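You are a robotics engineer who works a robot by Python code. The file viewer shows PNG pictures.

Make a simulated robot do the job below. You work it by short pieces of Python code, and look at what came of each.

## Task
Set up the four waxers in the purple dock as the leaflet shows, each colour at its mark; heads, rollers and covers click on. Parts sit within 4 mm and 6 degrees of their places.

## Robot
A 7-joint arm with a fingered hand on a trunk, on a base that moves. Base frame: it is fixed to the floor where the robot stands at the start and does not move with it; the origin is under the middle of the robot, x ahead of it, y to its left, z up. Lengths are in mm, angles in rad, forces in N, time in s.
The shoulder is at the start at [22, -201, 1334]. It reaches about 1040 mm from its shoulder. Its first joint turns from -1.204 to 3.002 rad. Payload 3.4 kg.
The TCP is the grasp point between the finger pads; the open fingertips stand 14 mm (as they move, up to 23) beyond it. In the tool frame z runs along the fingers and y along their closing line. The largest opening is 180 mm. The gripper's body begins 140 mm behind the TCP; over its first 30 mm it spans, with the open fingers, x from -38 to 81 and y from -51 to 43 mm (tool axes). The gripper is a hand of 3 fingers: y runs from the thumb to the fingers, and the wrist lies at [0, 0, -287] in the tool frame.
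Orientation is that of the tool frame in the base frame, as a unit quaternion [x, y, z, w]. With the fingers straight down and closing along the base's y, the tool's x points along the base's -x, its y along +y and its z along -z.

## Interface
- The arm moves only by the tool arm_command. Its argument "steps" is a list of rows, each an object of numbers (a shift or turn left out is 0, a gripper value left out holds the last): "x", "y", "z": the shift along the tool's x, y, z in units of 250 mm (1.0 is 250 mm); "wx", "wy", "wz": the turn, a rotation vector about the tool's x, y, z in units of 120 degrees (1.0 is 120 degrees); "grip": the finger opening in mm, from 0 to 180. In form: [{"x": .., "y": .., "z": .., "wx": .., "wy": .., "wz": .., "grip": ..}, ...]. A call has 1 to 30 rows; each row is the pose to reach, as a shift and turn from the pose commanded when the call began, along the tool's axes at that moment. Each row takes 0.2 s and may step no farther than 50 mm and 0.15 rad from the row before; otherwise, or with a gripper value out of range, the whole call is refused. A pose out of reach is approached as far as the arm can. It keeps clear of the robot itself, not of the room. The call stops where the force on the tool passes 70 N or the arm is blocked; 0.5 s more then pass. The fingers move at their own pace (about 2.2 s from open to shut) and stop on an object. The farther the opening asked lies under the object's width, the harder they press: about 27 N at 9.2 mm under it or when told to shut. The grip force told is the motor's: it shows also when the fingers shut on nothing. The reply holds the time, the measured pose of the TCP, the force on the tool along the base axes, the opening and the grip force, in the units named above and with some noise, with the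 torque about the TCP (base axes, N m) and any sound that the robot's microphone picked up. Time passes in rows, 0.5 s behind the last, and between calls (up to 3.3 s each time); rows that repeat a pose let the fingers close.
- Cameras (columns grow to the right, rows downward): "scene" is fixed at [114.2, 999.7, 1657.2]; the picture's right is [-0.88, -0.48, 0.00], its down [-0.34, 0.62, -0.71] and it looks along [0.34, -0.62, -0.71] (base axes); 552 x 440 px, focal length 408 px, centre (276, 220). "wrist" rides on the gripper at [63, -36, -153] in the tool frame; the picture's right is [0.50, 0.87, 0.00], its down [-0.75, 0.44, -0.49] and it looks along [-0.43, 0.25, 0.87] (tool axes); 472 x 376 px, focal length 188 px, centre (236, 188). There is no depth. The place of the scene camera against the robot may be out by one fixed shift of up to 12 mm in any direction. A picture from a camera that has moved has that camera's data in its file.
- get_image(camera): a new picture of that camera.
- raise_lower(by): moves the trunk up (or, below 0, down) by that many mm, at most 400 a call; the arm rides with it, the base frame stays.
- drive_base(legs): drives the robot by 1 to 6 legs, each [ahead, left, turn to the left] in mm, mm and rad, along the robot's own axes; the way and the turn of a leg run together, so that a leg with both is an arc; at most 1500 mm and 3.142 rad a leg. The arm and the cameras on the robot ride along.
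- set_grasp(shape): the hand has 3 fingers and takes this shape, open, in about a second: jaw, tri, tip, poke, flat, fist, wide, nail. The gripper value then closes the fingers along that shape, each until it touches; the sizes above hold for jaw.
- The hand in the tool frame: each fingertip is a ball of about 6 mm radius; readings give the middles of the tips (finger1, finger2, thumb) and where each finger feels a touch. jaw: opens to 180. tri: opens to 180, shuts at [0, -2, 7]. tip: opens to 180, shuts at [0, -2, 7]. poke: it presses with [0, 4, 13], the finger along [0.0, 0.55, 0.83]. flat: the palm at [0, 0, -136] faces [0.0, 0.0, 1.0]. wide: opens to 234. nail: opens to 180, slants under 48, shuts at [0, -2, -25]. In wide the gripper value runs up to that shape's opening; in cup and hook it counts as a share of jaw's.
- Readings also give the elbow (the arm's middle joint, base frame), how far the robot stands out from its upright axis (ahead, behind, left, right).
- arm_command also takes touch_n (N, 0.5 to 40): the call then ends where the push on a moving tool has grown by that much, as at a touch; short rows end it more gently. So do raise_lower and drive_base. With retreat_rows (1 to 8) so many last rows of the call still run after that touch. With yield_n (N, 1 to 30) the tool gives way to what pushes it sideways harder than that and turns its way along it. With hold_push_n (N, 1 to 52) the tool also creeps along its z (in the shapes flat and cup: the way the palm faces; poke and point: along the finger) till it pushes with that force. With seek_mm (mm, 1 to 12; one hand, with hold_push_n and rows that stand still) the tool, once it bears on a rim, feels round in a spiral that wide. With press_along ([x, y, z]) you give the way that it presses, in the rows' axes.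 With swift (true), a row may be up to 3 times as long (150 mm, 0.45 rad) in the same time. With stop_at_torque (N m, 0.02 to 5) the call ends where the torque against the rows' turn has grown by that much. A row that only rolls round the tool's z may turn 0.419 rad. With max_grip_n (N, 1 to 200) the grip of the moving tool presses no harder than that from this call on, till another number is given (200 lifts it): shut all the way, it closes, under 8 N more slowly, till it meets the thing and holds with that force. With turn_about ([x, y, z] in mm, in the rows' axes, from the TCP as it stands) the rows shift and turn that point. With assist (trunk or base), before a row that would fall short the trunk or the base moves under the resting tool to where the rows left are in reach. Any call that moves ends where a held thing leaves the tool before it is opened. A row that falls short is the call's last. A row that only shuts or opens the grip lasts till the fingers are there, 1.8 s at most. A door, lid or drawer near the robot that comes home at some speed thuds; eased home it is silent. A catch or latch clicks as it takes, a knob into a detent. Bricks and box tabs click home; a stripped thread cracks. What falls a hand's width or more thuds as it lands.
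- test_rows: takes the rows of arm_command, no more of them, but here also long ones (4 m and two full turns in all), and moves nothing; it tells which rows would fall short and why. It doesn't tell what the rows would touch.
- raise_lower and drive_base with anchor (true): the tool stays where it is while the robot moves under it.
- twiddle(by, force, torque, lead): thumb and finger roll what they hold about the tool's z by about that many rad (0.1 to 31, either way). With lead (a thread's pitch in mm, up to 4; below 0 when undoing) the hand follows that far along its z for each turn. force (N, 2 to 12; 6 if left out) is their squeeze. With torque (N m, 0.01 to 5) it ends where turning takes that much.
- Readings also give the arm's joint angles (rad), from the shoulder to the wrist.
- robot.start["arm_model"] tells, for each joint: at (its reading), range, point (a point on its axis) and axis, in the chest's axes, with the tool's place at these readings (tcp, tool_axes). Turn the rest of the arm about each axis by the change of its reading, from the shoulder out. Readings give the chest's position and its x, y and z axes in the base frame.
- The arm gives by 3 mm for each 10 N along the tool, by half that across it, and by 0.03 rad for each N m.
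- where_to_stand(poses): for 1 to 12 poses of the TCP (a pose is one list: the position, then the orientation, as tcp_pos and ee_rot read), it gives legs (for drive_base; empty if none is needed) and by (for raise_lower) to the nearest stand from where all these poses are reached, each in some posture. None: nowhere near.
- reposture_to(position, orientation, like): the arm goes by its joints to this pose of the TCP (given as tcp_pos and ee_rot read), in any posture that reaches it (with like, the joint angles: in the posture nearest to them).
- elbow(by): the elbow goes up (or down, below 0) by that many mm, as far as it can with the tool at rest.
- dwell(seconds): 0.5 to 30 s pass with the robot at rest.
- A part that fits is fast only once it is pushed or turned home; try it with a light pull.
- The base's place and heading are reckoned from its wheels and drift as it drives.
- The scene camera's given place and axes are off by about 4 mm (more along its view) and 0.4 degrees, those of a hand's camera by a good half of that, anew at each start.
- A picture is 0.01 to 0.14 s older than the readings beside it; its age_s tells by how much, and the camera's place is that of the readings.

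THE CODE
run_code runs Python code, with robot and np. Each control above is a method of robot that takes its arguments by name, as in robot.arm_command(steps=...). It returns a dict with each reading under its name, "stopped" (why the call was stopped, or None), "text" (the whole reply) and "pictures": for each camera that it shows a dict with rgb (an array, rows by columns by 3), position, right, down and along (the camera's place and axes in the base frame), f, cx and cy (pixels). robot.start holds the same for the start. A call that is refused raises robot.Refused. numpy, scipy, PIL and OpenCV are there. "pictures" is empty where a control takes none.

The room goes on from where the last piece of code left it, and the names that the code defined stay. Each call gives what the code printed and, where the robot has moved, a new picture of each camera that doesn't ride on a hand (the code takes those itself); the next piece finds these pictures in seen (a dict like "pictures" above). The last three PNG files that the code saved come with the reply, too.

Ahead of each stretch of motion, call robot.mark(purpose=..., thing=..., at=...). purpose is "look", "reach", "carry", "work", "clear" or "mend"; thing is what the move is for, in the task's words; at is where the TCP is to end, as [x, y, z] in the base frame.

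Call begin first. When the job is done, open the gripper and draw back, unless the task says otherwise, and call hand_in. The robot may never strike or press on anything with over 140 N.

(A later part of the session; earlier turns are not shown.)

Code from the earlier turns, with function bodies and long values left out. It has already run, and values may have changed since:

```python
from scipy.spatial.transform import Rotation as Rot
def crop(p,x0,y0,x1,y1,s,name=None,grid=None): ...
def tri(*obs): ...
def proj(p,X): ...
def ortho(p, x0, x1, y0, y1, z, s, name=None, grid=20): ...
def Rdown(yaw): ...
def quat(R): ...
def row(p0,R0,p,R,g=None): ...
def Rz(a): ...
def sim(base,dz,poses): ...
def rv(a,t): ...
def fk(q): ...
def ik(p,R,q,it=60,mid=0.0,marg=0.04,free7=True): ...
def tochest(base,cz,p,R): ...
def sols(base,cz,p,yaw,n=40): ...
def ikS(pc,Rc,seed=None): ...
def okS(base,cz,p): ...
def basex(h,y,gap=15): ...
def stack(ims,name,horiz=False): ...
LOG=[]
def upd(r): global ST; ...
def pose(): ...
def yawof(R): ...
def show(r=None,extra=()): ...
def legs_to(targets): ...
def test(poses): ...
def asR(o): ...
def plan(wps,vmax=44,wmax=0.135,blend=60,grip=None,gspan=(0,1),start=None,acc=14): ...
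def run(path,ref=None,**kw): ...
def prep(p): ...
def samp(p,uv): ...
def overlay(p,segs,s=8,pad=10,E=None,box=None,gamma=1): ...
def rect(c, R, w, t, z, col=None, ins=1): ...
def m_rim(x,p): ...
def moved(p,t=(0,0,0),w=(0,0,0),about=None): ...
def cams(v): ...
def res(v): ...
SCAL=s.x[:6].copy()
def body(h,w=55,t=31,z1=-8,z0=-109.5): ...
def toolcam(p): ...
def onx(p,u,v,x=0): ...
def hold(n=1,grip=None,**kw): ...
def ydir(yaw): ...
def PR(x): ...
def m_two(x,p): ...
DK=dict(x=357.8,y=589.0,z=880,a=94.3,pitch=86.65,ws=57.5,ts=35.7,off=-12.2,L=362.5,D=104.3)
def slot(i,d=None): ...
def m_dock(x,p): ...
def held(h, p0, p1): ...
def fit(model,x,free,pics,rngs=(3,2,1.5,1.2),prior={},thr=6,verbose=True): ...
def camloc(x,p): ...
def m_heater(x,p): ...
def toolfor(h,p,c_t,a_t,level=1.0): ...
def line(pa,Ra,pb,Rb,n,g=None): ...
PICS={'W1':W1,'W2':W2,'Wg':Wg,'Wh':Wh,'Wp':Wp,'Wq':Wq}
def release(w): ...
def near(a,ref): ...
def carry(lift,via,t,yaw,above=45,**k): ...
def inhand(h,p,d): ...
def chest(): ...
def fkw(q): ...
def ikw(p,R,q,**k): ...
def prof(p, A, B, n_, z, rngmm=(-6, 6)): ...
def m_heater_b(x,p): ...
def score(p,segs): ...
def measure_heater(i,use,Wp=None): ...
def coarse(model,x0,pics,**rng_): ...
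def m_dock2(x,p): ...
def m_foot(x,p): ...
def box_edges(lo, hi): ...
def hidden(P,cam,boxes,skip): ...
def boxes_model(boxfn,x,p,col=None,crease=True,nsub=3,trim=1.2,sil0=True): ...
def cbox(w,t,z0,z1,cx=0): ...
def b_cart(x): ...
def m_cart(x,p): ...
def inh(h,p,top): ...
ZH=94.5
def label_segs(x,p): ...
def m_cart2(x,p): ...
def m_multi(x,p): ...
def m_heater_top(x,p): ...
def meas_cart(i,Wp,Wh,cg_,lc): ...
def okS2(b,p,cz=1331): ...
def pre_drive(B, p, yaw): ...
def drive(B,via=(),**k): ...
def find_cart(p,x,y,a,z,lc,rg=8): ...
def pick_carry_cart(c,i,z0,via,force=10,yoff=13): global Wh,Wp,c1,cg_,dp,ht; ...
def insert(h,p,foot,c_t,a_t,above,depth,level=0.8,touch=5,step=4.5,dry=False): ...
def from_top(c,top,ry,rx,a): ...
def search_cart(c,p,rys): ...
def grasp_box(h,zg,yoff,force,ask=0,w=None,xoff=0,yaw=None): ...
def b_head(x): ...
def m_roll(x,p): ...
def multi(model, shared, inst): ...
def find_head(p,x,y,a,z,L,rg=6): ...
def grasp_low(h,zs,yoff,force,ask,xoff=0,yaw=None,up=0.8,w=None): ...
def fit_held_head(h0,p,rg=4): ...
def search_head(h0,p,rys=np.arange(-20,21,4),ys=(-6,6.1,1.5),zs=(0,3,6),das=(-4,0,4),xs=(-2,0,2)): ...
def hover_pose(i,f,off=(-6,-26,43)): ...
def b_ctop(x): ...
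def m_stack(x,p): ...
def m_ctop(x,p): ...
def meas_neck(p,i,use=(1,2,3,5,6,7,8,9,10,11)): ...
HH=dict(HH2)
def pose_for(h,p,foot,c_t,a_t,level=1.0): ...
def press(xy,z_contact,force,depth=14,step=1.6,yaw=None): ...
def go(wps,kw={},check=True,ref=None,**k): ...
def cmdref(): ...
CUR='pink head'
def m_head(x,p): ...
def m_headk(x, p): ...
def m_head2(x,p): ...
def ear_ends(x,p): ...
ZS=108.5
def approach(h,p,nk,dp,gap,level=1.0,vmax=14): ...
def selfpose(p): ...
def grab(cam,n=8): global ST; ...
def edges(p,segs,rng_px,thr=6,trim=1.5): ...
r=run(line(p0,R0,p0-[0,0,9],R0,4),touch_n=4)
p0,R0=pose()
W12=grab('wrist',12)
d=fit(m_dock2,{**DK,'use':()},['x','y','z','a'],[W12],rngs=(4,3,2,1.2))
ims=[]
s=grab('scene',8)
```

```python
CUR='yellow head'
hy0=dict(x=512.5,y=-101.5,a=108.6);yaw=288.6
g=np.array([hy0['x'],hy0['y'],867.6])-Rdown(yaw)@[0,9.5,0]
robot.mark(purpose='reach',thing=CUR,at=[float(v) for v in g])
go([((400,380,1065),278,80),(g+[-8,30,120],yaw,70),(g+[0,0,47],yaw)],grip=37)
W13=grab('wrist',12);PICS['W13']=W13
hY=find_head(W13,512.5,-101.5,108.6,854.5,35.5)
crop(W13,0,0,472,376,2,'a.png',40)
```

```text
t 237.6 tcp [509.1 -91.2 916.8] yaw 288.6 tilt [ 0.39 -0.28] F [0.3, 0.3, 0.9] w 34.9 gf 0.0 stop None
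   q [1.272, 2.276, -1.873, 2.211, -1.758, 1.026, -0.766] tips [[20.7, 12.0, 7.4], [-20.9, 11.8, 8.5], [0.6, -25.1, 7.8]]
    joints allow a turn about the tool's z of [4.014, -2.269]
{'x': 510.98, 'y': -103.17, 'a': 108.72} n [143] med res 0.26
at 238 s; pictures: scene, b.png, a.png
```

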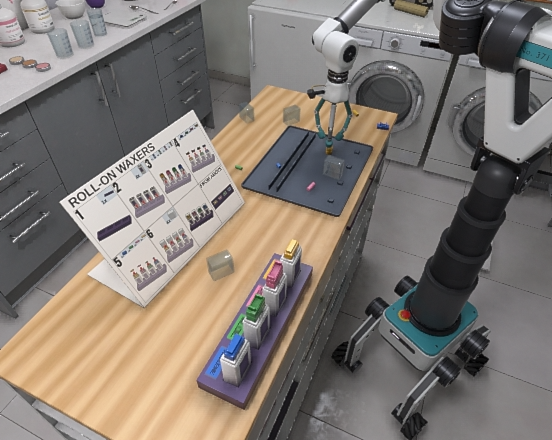

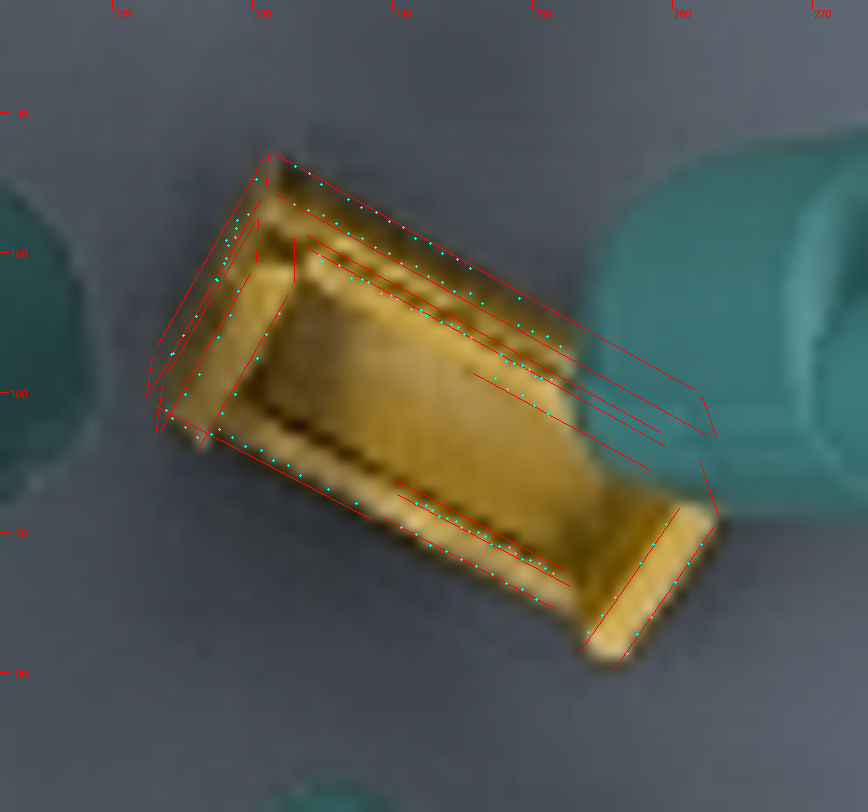

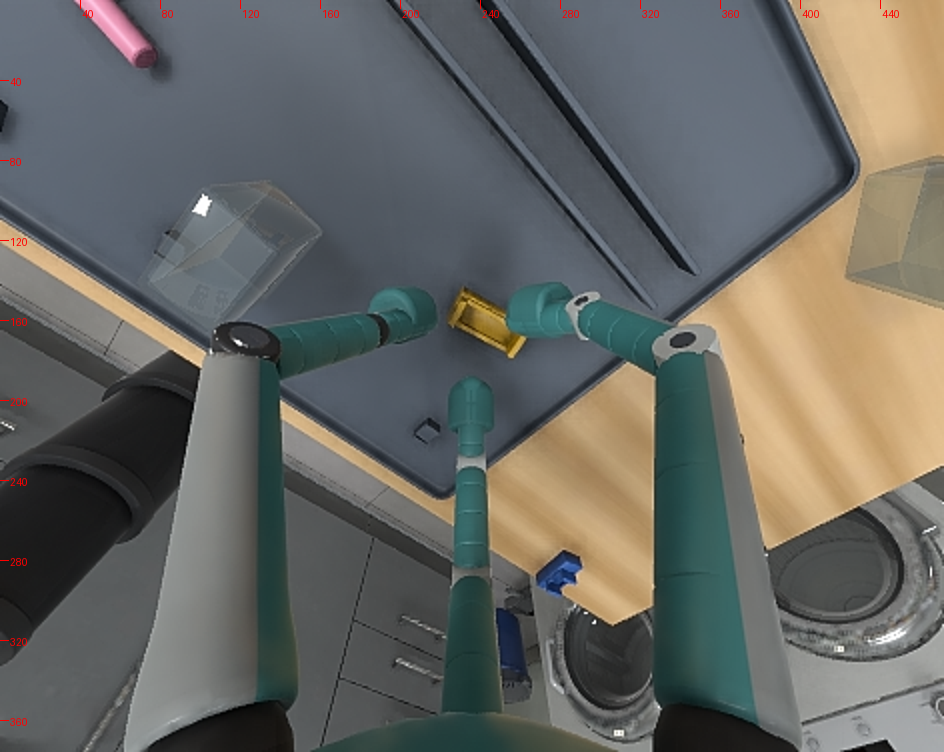

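```python
Why=grasp_low(hY,854.5,9.5,12,21);PICS['Why']=Why
h1=fit_held_head(hY,Why)
overlay(Why,m_head(h1,Why),14,E=h1['_E'][0]).save('a.png')
```

```text
t 240.7 tcp [508.5 -95.6 868.2] yaw 288.5 tilt [-0.38  0.17] F [0.0, -0.1, 0.0] w 38.0 gf 0.1 stop stopped in row 13: the force on the tool changed by as much as was asked; the commanded pose now lies on the row's line, as far along as the tool got
   q [1.311, 2.199, -2.033, 2.133, -1.827, 0.918, -0.744] tips [[22.1, 12.0, 7.4], [-21.3, 12.2, 7.3], [0.2, -25.5, 7.4]]
    touch [None, [-20.4, 14.2, 14.4], None]
    joints allow a turn about the tool's z of [4.014, -2.269]
    stopped in row 13 the force on the tool changed by as much as was asked; the commanded pose now lies on the row's line, as far along as the tool got
aim [507.94 -94.17 867.5 ]
t 242.4 tcp [510.  -95.1 869.6] yaw 288.5 tilt [-0.26  0.19] F [-0.1, 0.2, -0.2] w 24.1 gf 10.5 stop None
   q [1.309, 2.199, -2.03, 2.136, -1.827, 0.92, -0.742] tips [[14.8, 7.7, 6.1], [-13.0, 7.0, 6.6], [-0.7, -14.3, 6.0]]
    touch [[11.0, 7.9, 5.8], [-9.9, 6.6, 6.3], [-0.1, -10.4, 6.2]]
    joints allow a turn about the tool's z of [4.014, -2.269]
Traceback (most recent call last):
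  File "code101", line 3, in <module>
    h1=fit_held_head(hY,Why)
  File "code71", line 14, in fit_held_head
    c=fit(m_head,c,['x','y','a','rx','ry'],[p],rngs=(1.5,1.2,1),prior={'rx':1.5,'ry':1.5});inh(c,p,11);return c
  File "code26", line 18, in fit
    v0=np.array([x[k] for k in free],float)
                 ~^^^
KeyError: 'rx'
at 242 s; pictures: scene
```

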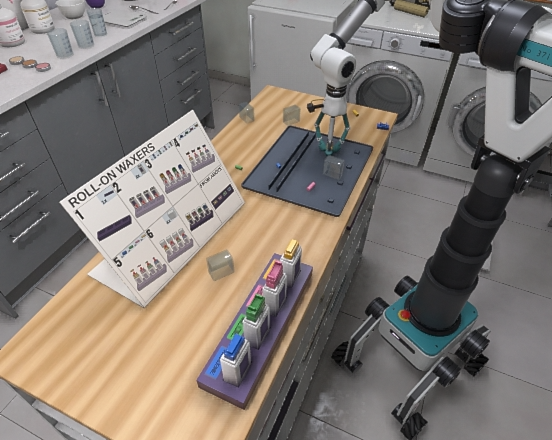

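```python
hY.update(rx=0,ry=0)
h1=fit_held_head(hY,Why)
overlay(Why,m_head(h1,Why),14,E=h1['_E'][0]).save('a.png')
fY=Why['R'].T@(PR(h1)[0]-Why['tcp']);print(fY,hover_pose(0,fY,(-7,-27,40)))
```

```text
{'x': 512.46, 'y': -106.9, 'a': 108.8, 'rx': 0.47, 'ry': -2.35} n [167] med res 0.16
foot [-1.54 11.54 15.76] top [-1.46 11.94  4.77] world foot [ 512.46 -106.9   854.5 ]
[-1.54 11.54 15.76] [ 361.4   439.51 1046.76]
at 242 s; pictures: a.png
```

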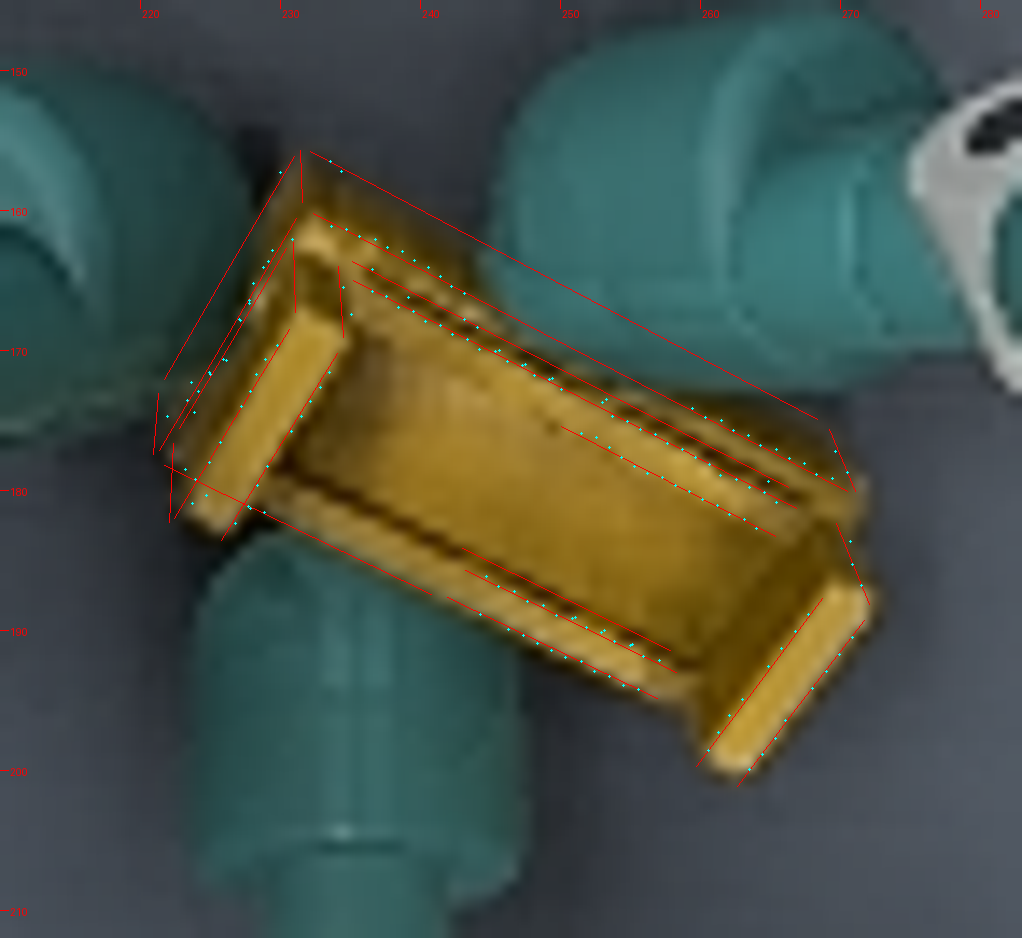

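```python
p0,R0=pose();hp=hover_pose(0,fY,(-7,-27,37))
robot.mark(purpose='carry',thing=CUR,at=[float(v) for v in slot(0)+[0,11,ZS+14]])
go([(p0+[0,0,110],R0,60),((400,280,1052),277,90),(hp,274.4)])
Wphy=grab('wrist',12);PICS['Wphy']=Wphy
dp,nk=meas_neck(Wphy,0);nk['i']=0
h2=held(h1,Why,Wphy)
h2f=fit(m_head2,h2,['x','y','a','rx','ry'],[Wphy],rngs=(1.5,1.2,1),prior={'rx':1.5,'ry':1.5});inh(h2f,Wphy,11);inh(h2,Wphy,11)
overlay(Wphy,m_stack(nk,Wphy)+m_head(h2f,Wphy),10,E=None).save('a.png')
```

```text
t 247.5 tcp [ 356.3  443.3 1044.1] yaw 274.7 tilt [ 0.13 -0.34] F [-0.5, -0.2, -0.1] w 23.6 gf 7.1 stop None
   q [1.449, 0.735, -1.403, 1.606, -1.667, 1.662, 0.372] tips [[13.8, 8.7, 6.0], [-12.7, 8.0, 5.9], [-0.7, -14.3, 6.0]]
    touch [[10.8, 9.2, 5.8], [-8.8, 7.7, 6.1], [-0.9, -9.4, 5.7]]
    joints allow a turn about the tool's z of [2.618, -3.316]
{'x': 357.9, 'y': 585.48, 'z': 883.47, 'a': 94.31} n [570] med res 0.10
{'hx': 368.5, 'hy': 455.79, 'hz': 980.57, 'ha': 94.94, 'x': 368.27, 'y': 455.97, 'a': 95.36, 'dz': 14.04} n [302] med res 0.18
   slot [367.68 455.87 883.47]
{'x': 354.79, 'y': 430.04, 'a': 94.94, 'rx': 1.04, 'ry': -0.83} n [266] med res 0.15
foot [-1.63 12.15 15.76] top [-1.43 12.35  4.77] world foot [ 354.79  430.04 1028.94]
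foot [-1.54 11.54 15.76] top [-1.46 11.94  4.77] world foot [ 354.82  430.66 1028.94]
at 248 s; pictures: scene, a.png
```

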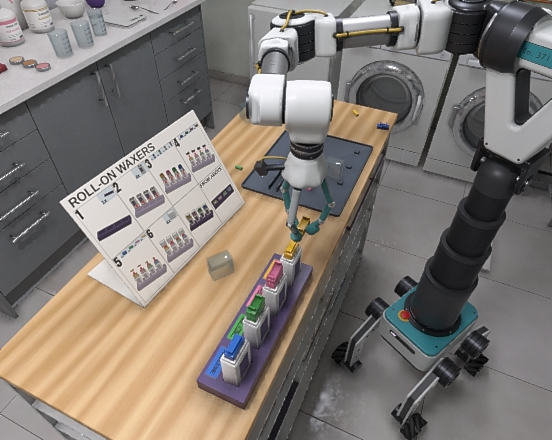

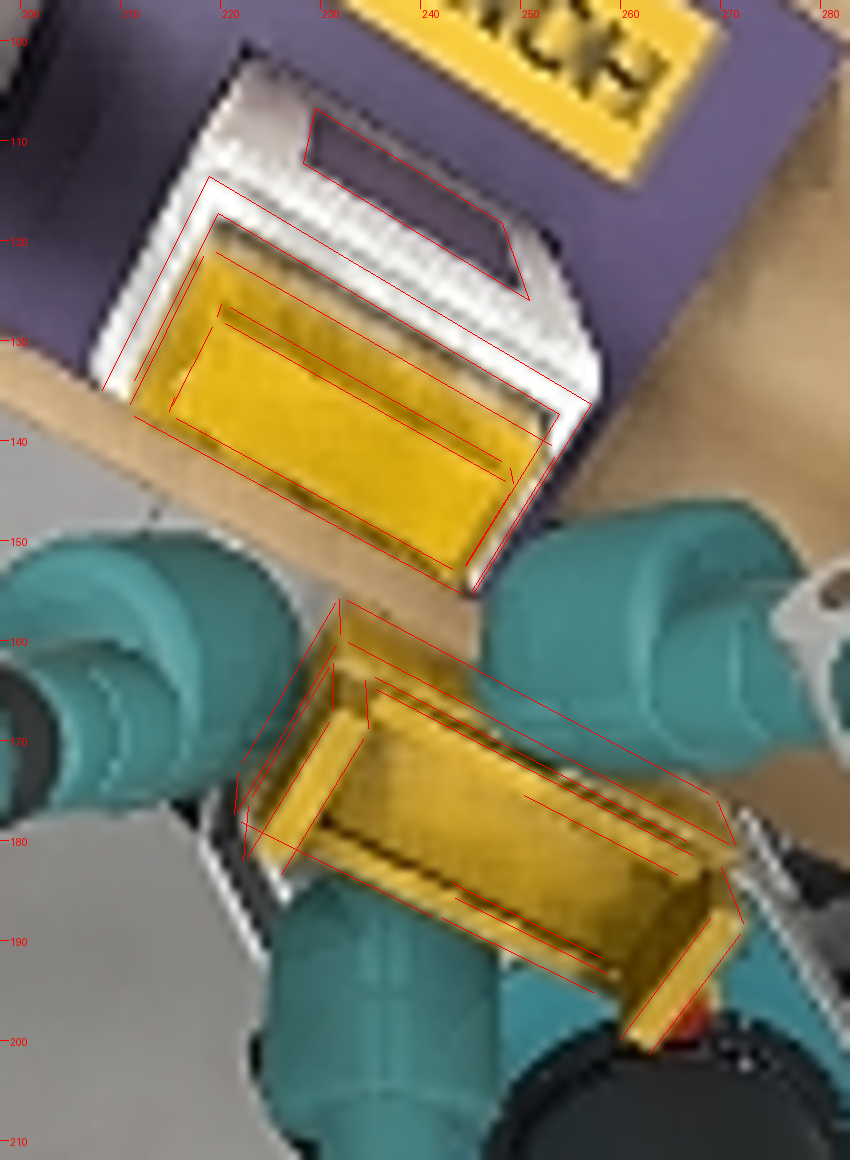

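```python
print(ZH,ZS)
ZH=94.5
dp,nk=meas_neck(Wphy,0);nk['i']=0
nk['a']=94.6
q,dq,n_,hq=approach(h2f,Wphy,nk,dp,9.5)
PICS['Wqhy']=q
crop(q,190,110,300,220,9,'a.png',10)
```

```text
94.5 108.5
{'x': 357.9, 'y': 585.48, 'z': 883.47, 'a': 94.31} n [570] med res 0.10
{'hx': 368.5, 'hy': 455.79, 'hz': 980.57, 'ha': 94.94, 'x': 368.27, 'y': 455.97, 'a': 95.36, 'dz': 14.04} n [302] med res 0.18
   slot [367.68 455.87 883.47]
t 249.2 tcp [ 370.1  466.7 1015.8] yaw 274.3 tilt [ 1.07 -0.99] F [0.6, 0.4, -0.2] w 23.5 gf 7.3 stop None
   q [1.426, 0.686, -1.424, 1.487, -1.707, 1.635, 0.312] tips [[13.8, 8.7, 6.0], [-12.7, 8.0, 5.9], [-0.7, -14.3, 6.0]]
    touch [[11.2, 8.5, 5.7], [-9.3, 8.3, 6.2], [-0.3, -9.1, 5.9]]
    joints allow a turn about the tool's z of [2.618, -3.316]
{'x': 358.26, 'y': 584.82, 'z': 883.85, 'a': 94.32} n [706] med res 0.09
target [368.63 455.31 994.99] part [ 370.4   454.36 1001.84]
at 249 s; pictures: scene, a.png
```

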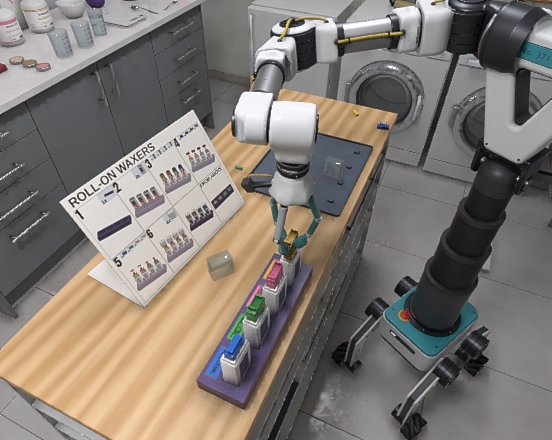

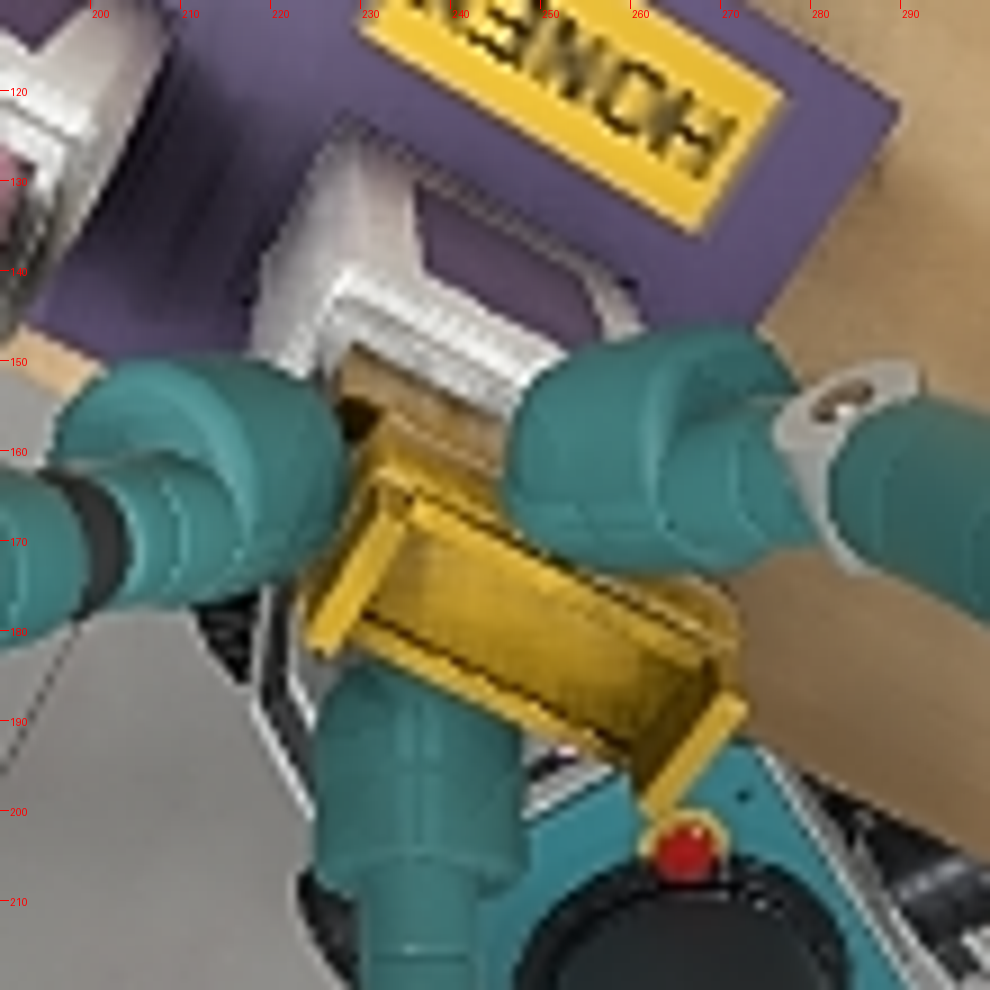

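```python
for k,i in(('Wphp',1),('Wphg',2),('Wphp',2),('Wphy',1),('Wphy',0)):
    print(k,i);meas_neck(PICS[k],i)
```

```text
Wphp 1
{'x': 358.02, 'y': 584.44, 'z': 883.32, 'a': 94.38} n [751] med res 0.11
{'hx': 362.01, 'hy': 540.83, 'hz': 979.05, 'ha': 94.48, 'x': 361.72, 'y': 541.53, 'a': 94.6, 'dz': 14.03} n [263] med res 0.18
   slot [361.33 541.24 883.32]
Wphg 2
{'x': 357.88, 'y': 584.36, 'z': 881.78, 'a': 94.42} n [694] med res 0.09
{'hx': 355.55, 'hy': 627.24, 'hz': 976.24, 'ha': 94.21, 'x': 354.85, 'y': 627.72, 'a': 94.02, 'dz': 13.98} n [246] med res 0.14
   slot [354.55 627.56 881.78]
Wphp 2
{'x': 358.02, 'y': 584.44, 'z': 883.32, 'a': 94.38} n [751] med res 0.11
{'hx': 355.84, 'hy': 626.4, 'hz': 977.19, 'ha': 94.48, 'x': 354.53, 'y': 626.91, 'a': 96.02, 'dz': 13.96} n [310] med res 0.24
   slot [354.71 627.63 883.32]
Wphy 1
{'x': 357.9, 'y': 585.48, 'z': 883.47, 'a': 94.31} n [570] med res 0.10
{'hx': 361.61, 'hy': 541.18, 'hz': 977.94, 'ha': 94.84, 'x': 360.95, 'y': 541.98, 'a': 96.39, 'dz': 14.0} n [341] med res 0.27
   slot [361.16 542.28 883.47]
Wphy 0
{'x': 357.9, 'y': 585.48, 'z': 883.47, 'a': 94.31} n [570] med res 0.10
{'hx': 368.5, 'hy': 455.79, 'hz': 980.57, 'ha': 94.94, 'x': 368.27, 'y': 455.97, 'a': 95.36, 'dz': 14.04} n [302] med res 0.18
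   slot [367.68 455.87 883.47]
at 249 s; pictures: none, as the robot has not moved
```

```python
s0=slot(0,dq);print(s0)
ct=np.array([0.5*(s0[0]+n_['x']),0.5*(s0[1]+n_['y']),s0[2]+ZS]);print(ct)
robot.mark(purpose='carry',thing=CUR,at=[368.,467.,1006.])
r=insert(hq,q,[0,0,0],ct,94.6,9.6,1.0,level=0.8,touch=3,step=1.8)
q2=grab('wrist',10)
hq2=held(hq,q,q2)
hf=fit(m_head2,hq2,['x','y','z','a','rx','ry'],[q2],rngs=(2,1.5,1.2,1),prior={'rx':2,'ry':6,'z':2});inh(hf,q2,11)
stack([overlay(q2,m_head(hf,q2),10),crop(q2,205,140,290,215,10)],'a.png')
```

```text
[368.04 455.21 883.85]
[368.34 455.26 992.35]
shift [-2.12  0.85  0.15] aim xy [368.73 467.77] rim at z 1007.915396736189
t 251.5 tcp [ 369.9  465.6 1011. ] yaw 274.3 tilt [ 1.07 -0.99] F [0.2, 0.7, 1.2] w 23.5 gf 8.9 stop stopped in row 8: the force on the tool changed by as much as was asked; the commanded pose now lies on the row's line, as far along as the tool got
   q [1.415, 0.686, -1.428, 1.492, -1.712, 1.627, 0.316] tips [[13.8, 8.7, 6.0], [-12.7, 8.0, 5.9], [-0.7, -14.3, 6.0]]
    touch [[11.2, 8.2, 6.8], [-9.1, 7.8, 6.0], [0.0, -9.3, 5.6]]
    joints allow a turn about the tool's z of [2.618, -3.316]
    stopped in row 8 the force on the tool changed by as much as was asked; the commanded pose now lies on the row's line, as far along as the tool got
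{'x': 365.92, 'y': 449.7, 'z': 993.74, 'a': 94.26, 'rx': 4.96, 'ry': 2.08} n [291] med res 0.18
foot [-3.68 13.7  17.1 ] top [-2.56 13.53  6.16] world foot [365.92 449.7  993.74]
at 251 s; pictures: scene, a.png
```

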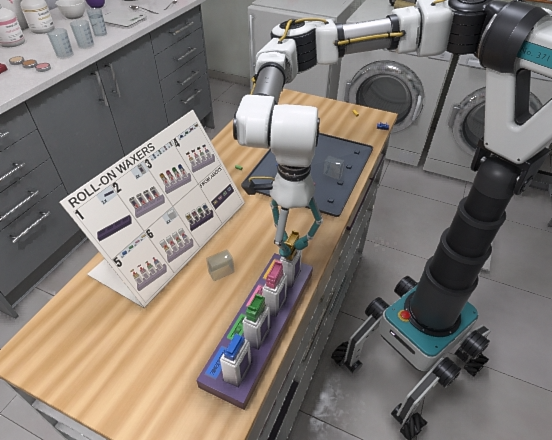

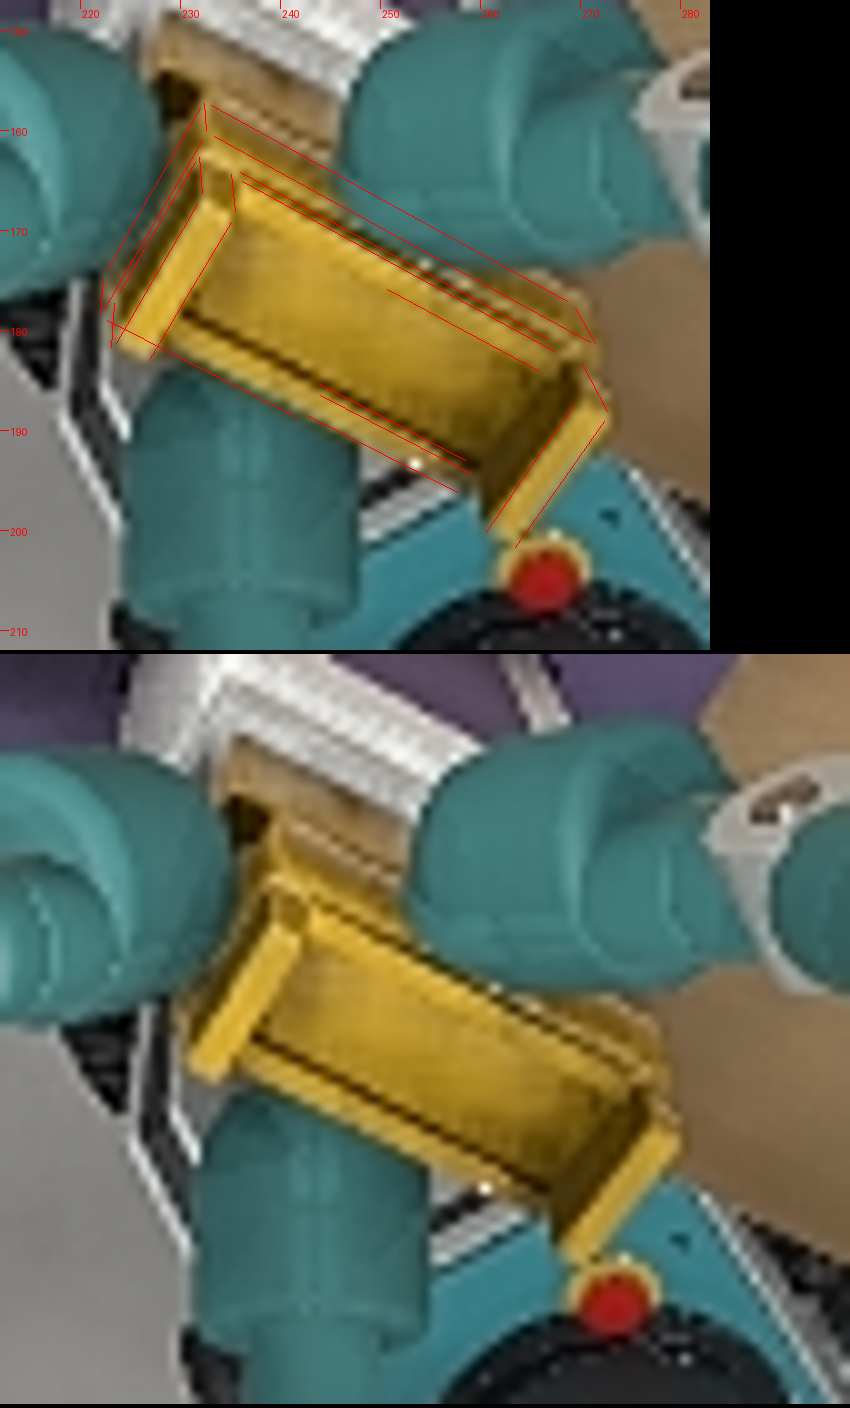

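```python
print(q2['tcp'],q['tcp'])
d2=fit(m_dock2,{**dq,'use':()},['x','y','z','a'],[q2],rngs=(3,2,1.2));print(slot(0,d2),PR(hq2)[0])
s=slot(0,d2)
st={**nk,'hx':s[0]+.3,'hy':s[1],'hz':s[2]+ZH,'x':s[0]+.3,'y':s[1],'z':s[2]+ZS}
sc=grab('scene',10)
stack([overlay(q2,m_stack(st,q2)+m_head(hq2,q2),10),crop(sc,270,225,315,275,16)],'a.png',True)
```

```text
[ 368.27  463.96 1010.62] [ 370.85  466.92 1017.37]
{'x': 357.21, 'y': 583.48, 'z': 883.67, 'a': 94.34} n [712] med res 0.09
[367.04 453.87 883.67] [367.83 451.42 995.08]
at 251 s; pictures: a.png
```

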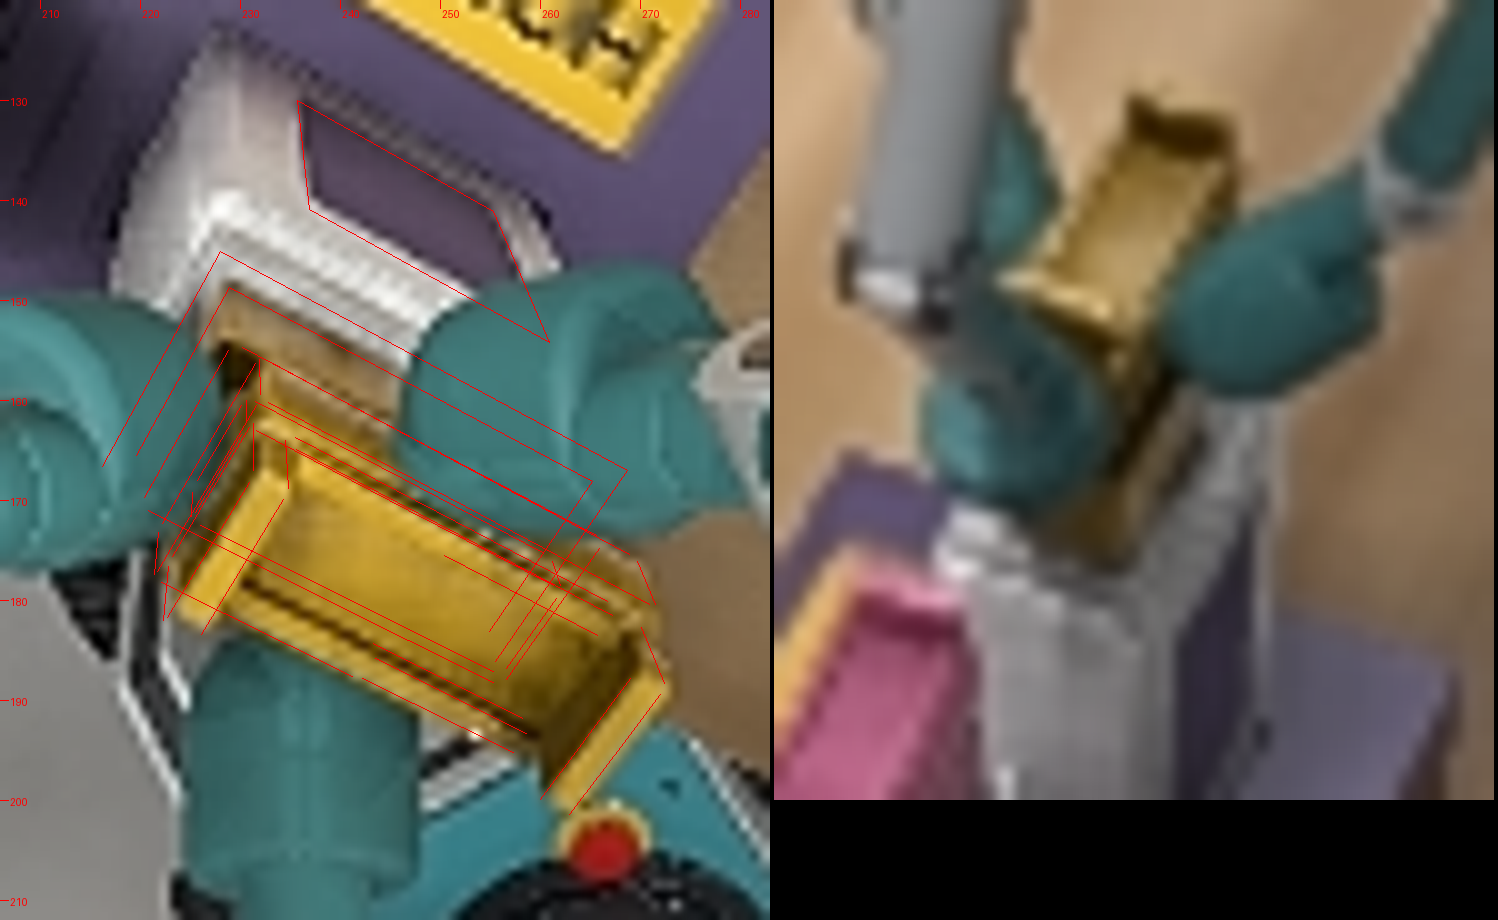

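```python
p0,R0=pose()
robot.mark(purpose='work',thing=CUR,at=[368.,467.,1004.])
pa=p0+[-0.6,2.4,0.3]
r=run(line(p0,R0,pa,R0,2)+line(pa,R0,pa-[0,0,4.5],R0,4),touch_n=4);show(r)
q3=grab('wrist',10);hq3=held(hq,q,q3)
d3=fit(m_dock2,{**dq,'use':()},['x','y','z','a'],[q3],rngs=(3,2,1.2));s=slot(0,d3);print(s,PR(hq3)[0])
st={**nk,'hx':s[0]+.3,'hy':s[1],'hz':s[2]+ZH,'x':s[0]+.3,'y':s[1],'z':s[2]+ZS}
sc=grab('scene',10)
stack([overlay(q3,m_head(hq3,q3),10,pad=20),crop(sc,270,225,315,275,16)],'a.png',True)
```

```text
t 253.4 tcp [ 368.9  469.2 1009.3] yaw 274.3 tilt [ 1.07 -1.11] F [-0.4, 0.1, 2.6] w 23.6 gf 7.6 stop stopped in row 6: the force on the tool changed by as much as was asked; the commanded pose now lies on the row's line, as far along as the tool got
   q [1.415, 0.677, -1.428, 1.48, -1.714, 1.627, 0.312] tips [[15.3, 8.8, 6.1], [-12.7, 8.0, 5.9], [-0.7, -14.3, 6.0]]
    touch [[10.9, 9.1, 5.6], [-8.5, 8.1, 5.8], [0.1, -9.3, 6.6]]
    joints allow a turn about the tool's z of [2.618, -3.316]
    stopped in row 6 the force on the tool changed by as much as was asked; the commanded pose now lies on the row's line, as far along as the tool got
{'x': 357.6, 'y': 586.27, 'z': 884.56, 'a': 94.39} n [712] med res 0.08
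[367.54 456.67 884.56] [367.55 456.83 995.24]
at 253 s; pictures: scene, a.png
```

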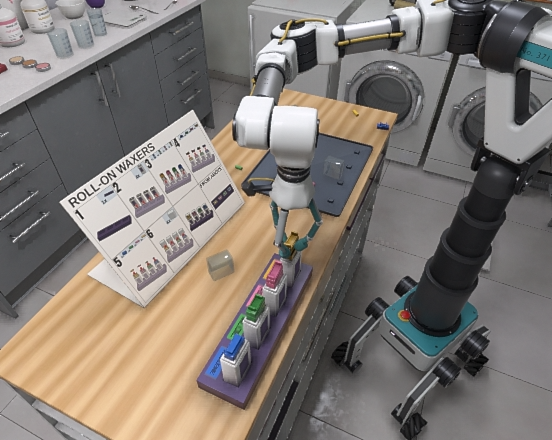

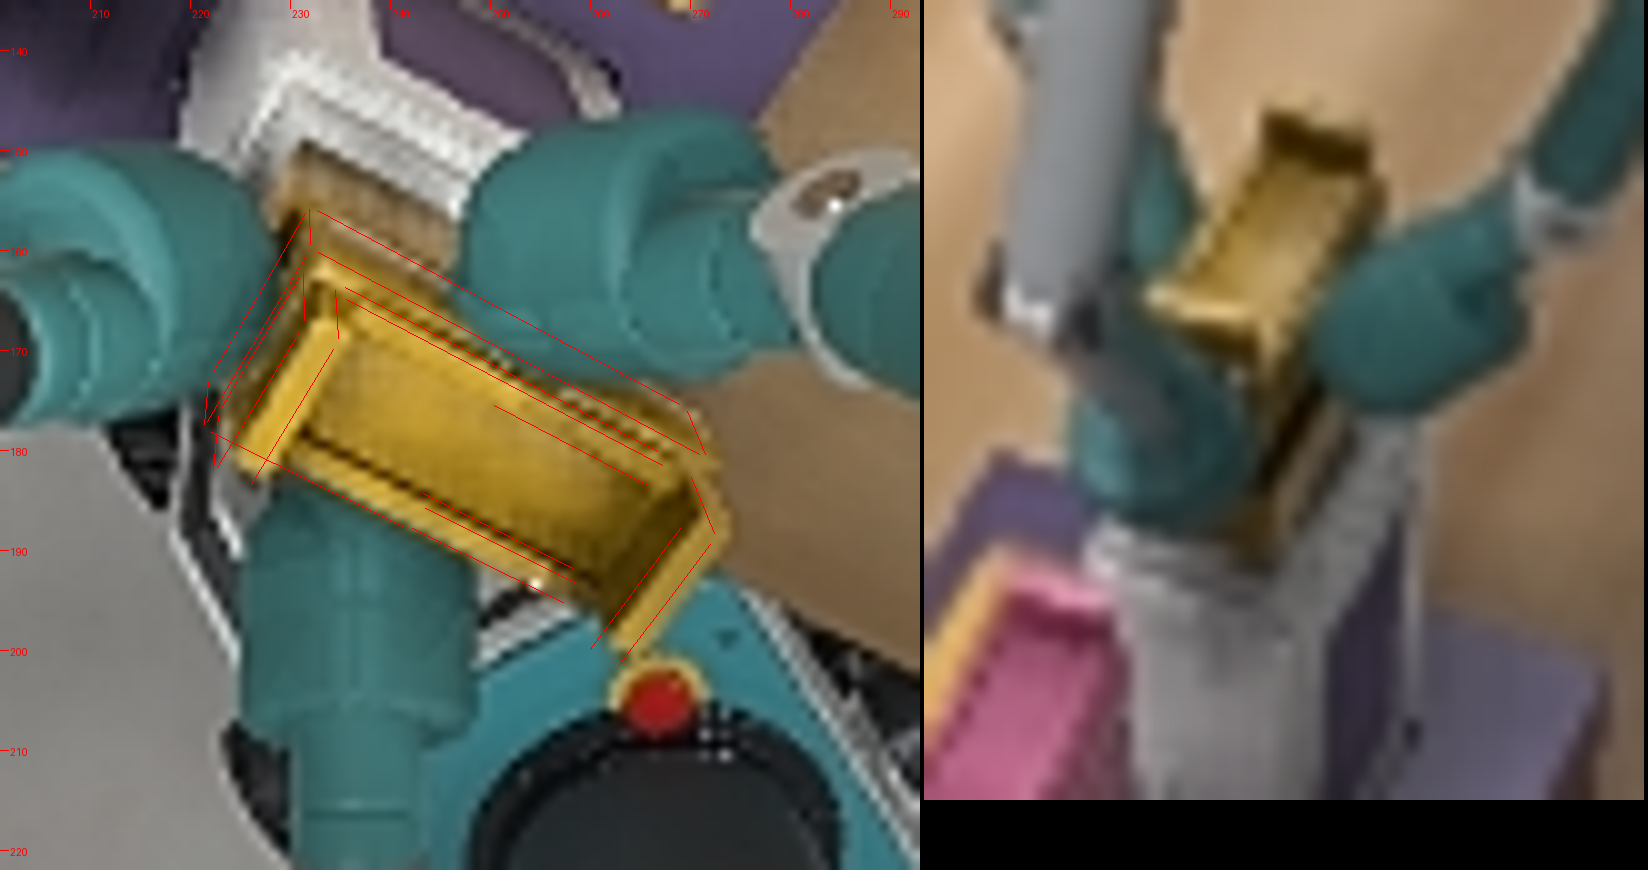

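```python
p0,R0=pose()
path=[(p0,R0,14)]+line(p0,R0,p0+[0,0.5,-15],R0,8,14)
r=run(path,max_grip_n=22,touch_n=17);show(r)
q4=grab('wrist',8);sc=grab('scene',10)
stack([crop(q4,205,135,290,215,10),crop(sc,270,225,315,275,16)],'a.png',True)
```

```text
t 255.8 tcp [ 367.4  470.6 1005.7] yaw 274.3 tilt [ 1.18 -0.76] F [0.8, 1.6, 3.3] w 23.3 gf 21.9 stop stopped in row 9: the force on the tool changed by as much as was asked; the commanded pose now lies on the row's line, as far along as the tool got
   q [1.41, 0.672, -1.426, 1.473, -1.719, 1.62, 0.311] tips [[14.5, 5.9, 6.0], [-12.5, 5.0, 5.2], [0.6, -8.3, 3.5]]
    touch [[11.3, 6.0, 4.7], [-9.3, 3.8, 4.9], [-0.4, -4.2, 2.8]]
    joints allow a turn about the tool's z of [2.618, -3.316]
    stopped in row 9 the force on the tool changed by as much as was asked; the commanded pose now lies on the row's line, as far along as the tool got
at 256 s; pictures: scene, a.png
```

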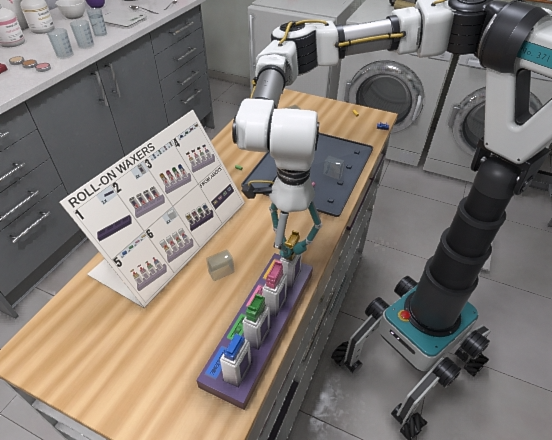

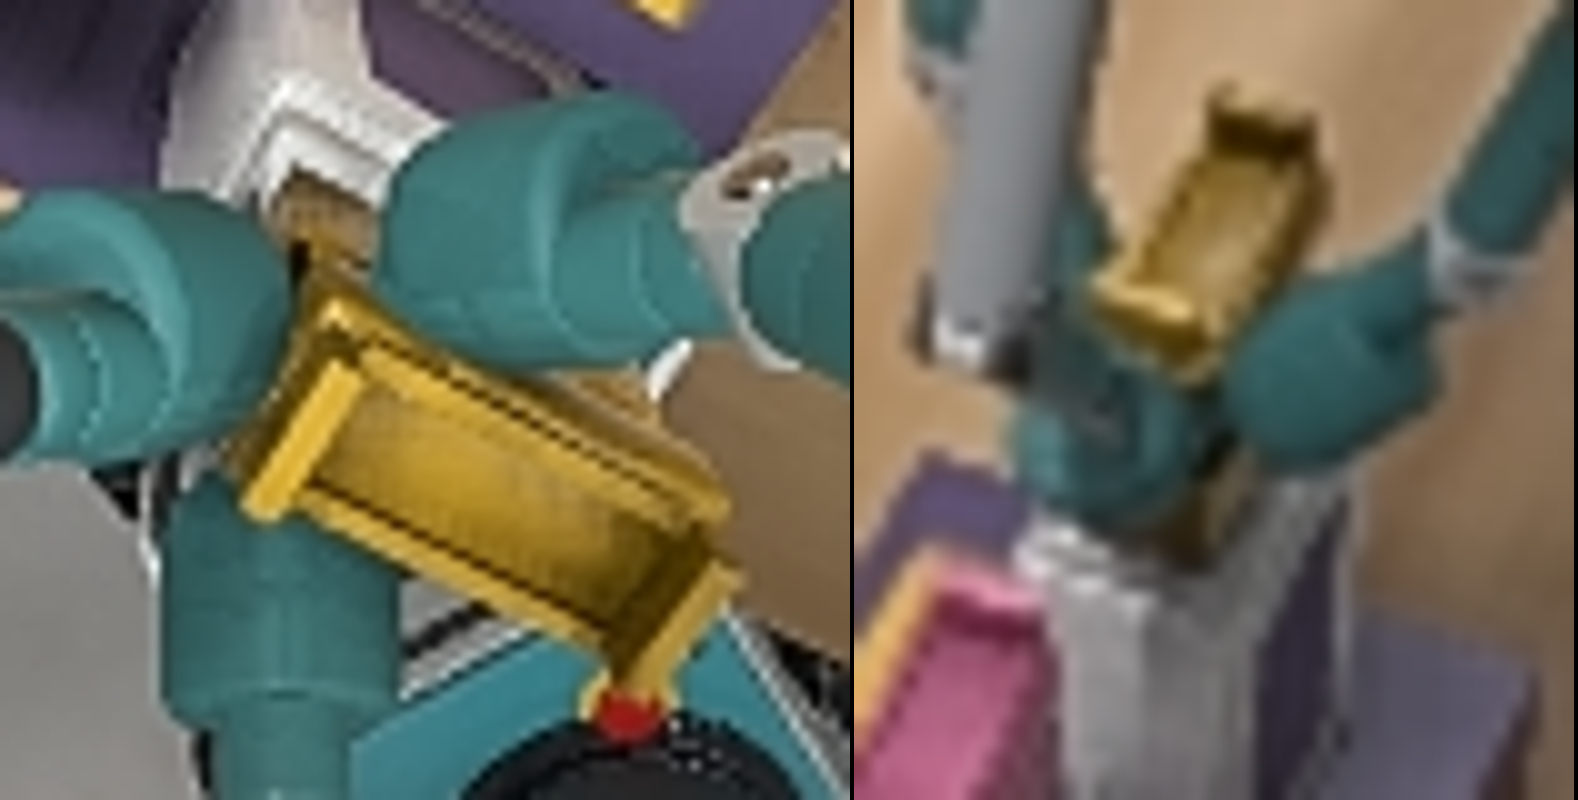

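```python
d4=fit(m_dock2,{**dq,'use':()},['x','y','z','a'],[q4],rngs=(3,2,1.2));s=slot(0,d4);print(s,s[2]+ZS)
S4=moved(sc,*SCAL) if isinstance(SCAL,tuple) else None
print(type(SCAL),SCAL)
res=[]
for ry in(0,6,12,18):
    h0={**HH,'L':35.5,'x':s[0],'y':s[1]-1,'z':s[2]+ZS+5,'a':94.3,'rx':0,'ry':ry}
    c=coarse(m_head2,h0,[q4],x=(3,1),y=(4,1))
    c=fit(m_head2,c,['x','y','z','a','ry'],[q4],rngs=(2,1.5,1.2,1),prior={'ry':6,'z':3});res.append((score(q4,m_head2(c,q4)),c));print(res[-1][0])
c=max(res,key=lambda t:t[0])[1]
overlay(q4,m_head(c,q4),12,pad=15).save('a.png')
```

```text
{'x': 358.8, 'y': 585.91, 'z': 884.49, 'a': 94.3} n [727] med res 0.09
[368.54 456.3  884.49] 992.9902342384107
<class 'numpy.ndarray'> [-5.71  4.97 10.15 -0.37  0.35  0.42]
{'x': 368.84, 'y': 454.58, 'z': 996.7, 'a': 94.06, 'ry': -0.95} n [262] med res 0.15
263.94616665386553
{'x': 369.32, 'y': 450.93, 'z': 997.16, 'a': 96.45, 'ry': 6.65} n [276] med res 0.17
275.23247520794405
{'x': 370.03, 'y': 452.32, 'z': 999.92, 'a': 96.92, 'ry': 12.84} n [246] med res 0.26
224.5556287884879
{'x': 368.06, 'y': 456.48, 'z': 995.44, 'a': 94.35, 'ry': 5.14} n [250] med res 0.30
201.7814932749024
at 256 s; pictures: a.png
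```

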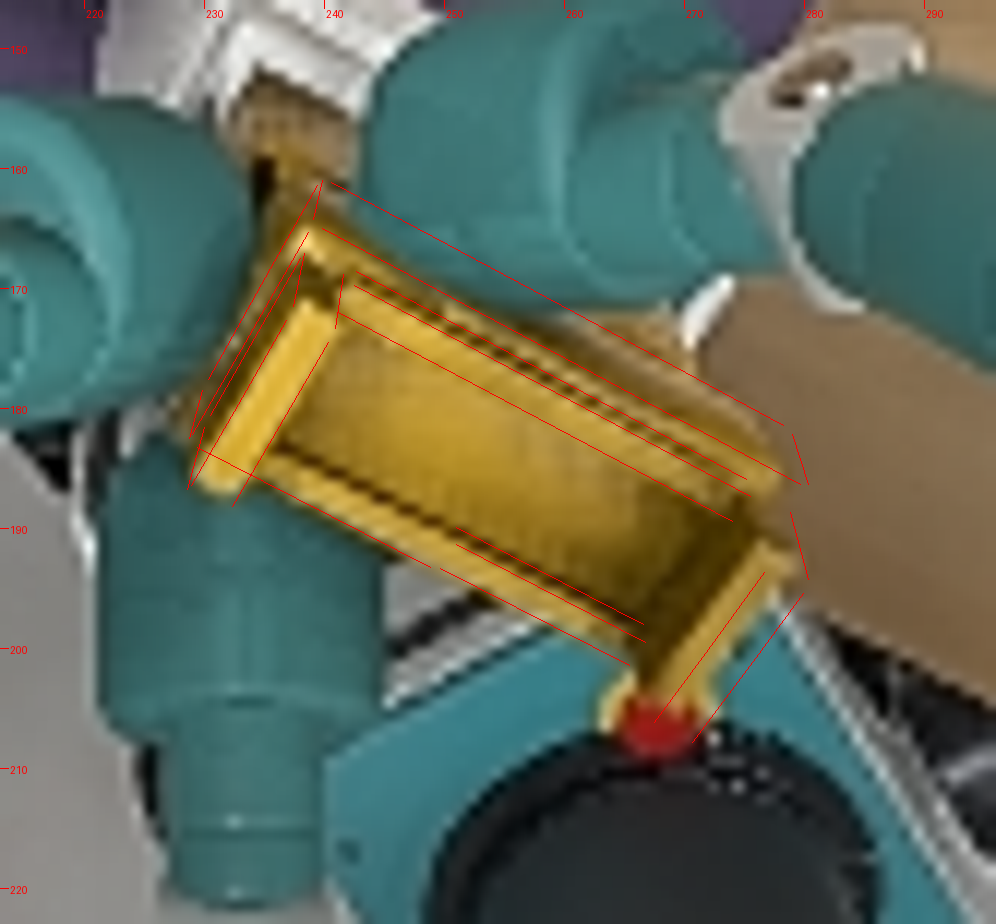

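```python
release(35);show()
p0,R0=pose()
robot.mark(purpose='work',thing=CUR,at=[368.,455.5,1018.])
go([(p0+[0,0,26],274.4,10),((367.5,455.5,1039),274.4)],vmax=20,acc=8,check=False)
q5=grab('wrist',10);sc=grab('scene',10)
d5=fit(m_dock2,{**dq,'use':()},['x','y','z','a'],[q5],rngs=(3,2,1.2));s=slot(0,d5);print(s,s[2]+ZS)
res=[]
for ry in(0,6):
    h0={**HH,'L':35.5,'x':s[0],'y':s[1]-1,'z':s[2]+ZS+4,'a':94.3,'rx':0,'ry':ry}
    c=coarse(m_head2,h0,[q5],x=(3,1),y=(4,1))
    c=fit(m_head2,c,['x','y','z','a','ry'],[q5],rngs=(2,1.5,1.2,1),prior={'ry':6,'z':3});res.append((score(q5,m_head2(c,q5)),c));print(res[-1][0])
c=max(res,key=lambda t:t[0])[1]
stack([overlay(q5,m_head(c,q5),11,pad=18),crop(sc,270,225,315,275,16)],'a.png',True)
```

```text
t 257.5 tcp [ 367.4  469.1 1005. ] yaw 274.3 tilt [ 1.18 -0.76] F [0.6, -0.1, -0.3] w 35.1 gf 0.1 stop None
   q [1.408, 0.677, -1.428, 1.48, -1.721, 1.618, 0.314] tips [[20.0, 12.8, 7.3], [-20.4, 11.2, 6.4], [-0.4, -21.9, 6.9]]
    mean force [-0.04, 0.38, 1.08]
    joints allow a turn about the tool's z of [2.618, -3.316]
t 258.8 tcp [ 369.8  456.1 1040.3] yaw 274.4 tilt [-0.11 -0.  ] F [0.5, -0.3, 0.6] w 34.3 gf 0.0 stop None
   q [1.44, 0.728, -1.395, 1.546, -1.679, 1.653, 0.326] tips [[20.4, 11.9, 7.2], [-20.4, 11.2, 6.4], [-0.4, -21.9, 6.9]]
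    joints allow a turn about the tool's z of [2.618, -3.316]
{'x': 358.97, 'y': 585.57, 'z': 884.2, 'a': 94.32} n [636] med res 0.09
[368.76 455.97 884.2 ] 992.6991472718902
{'x': 371.03, 'y': 457.57, 'z': 999.36, 'a': 93.12, 'ry': -8.46} n [276] med res 0.17
242.0443791937895
{'x': 371.89, 'y': 454.93, 'z': 1001.23, 'a': 97.2, 'ry': 3.7} n [297] med res 0.19
252.73738111676553
at 259 s; pictures: scene, a.png
```

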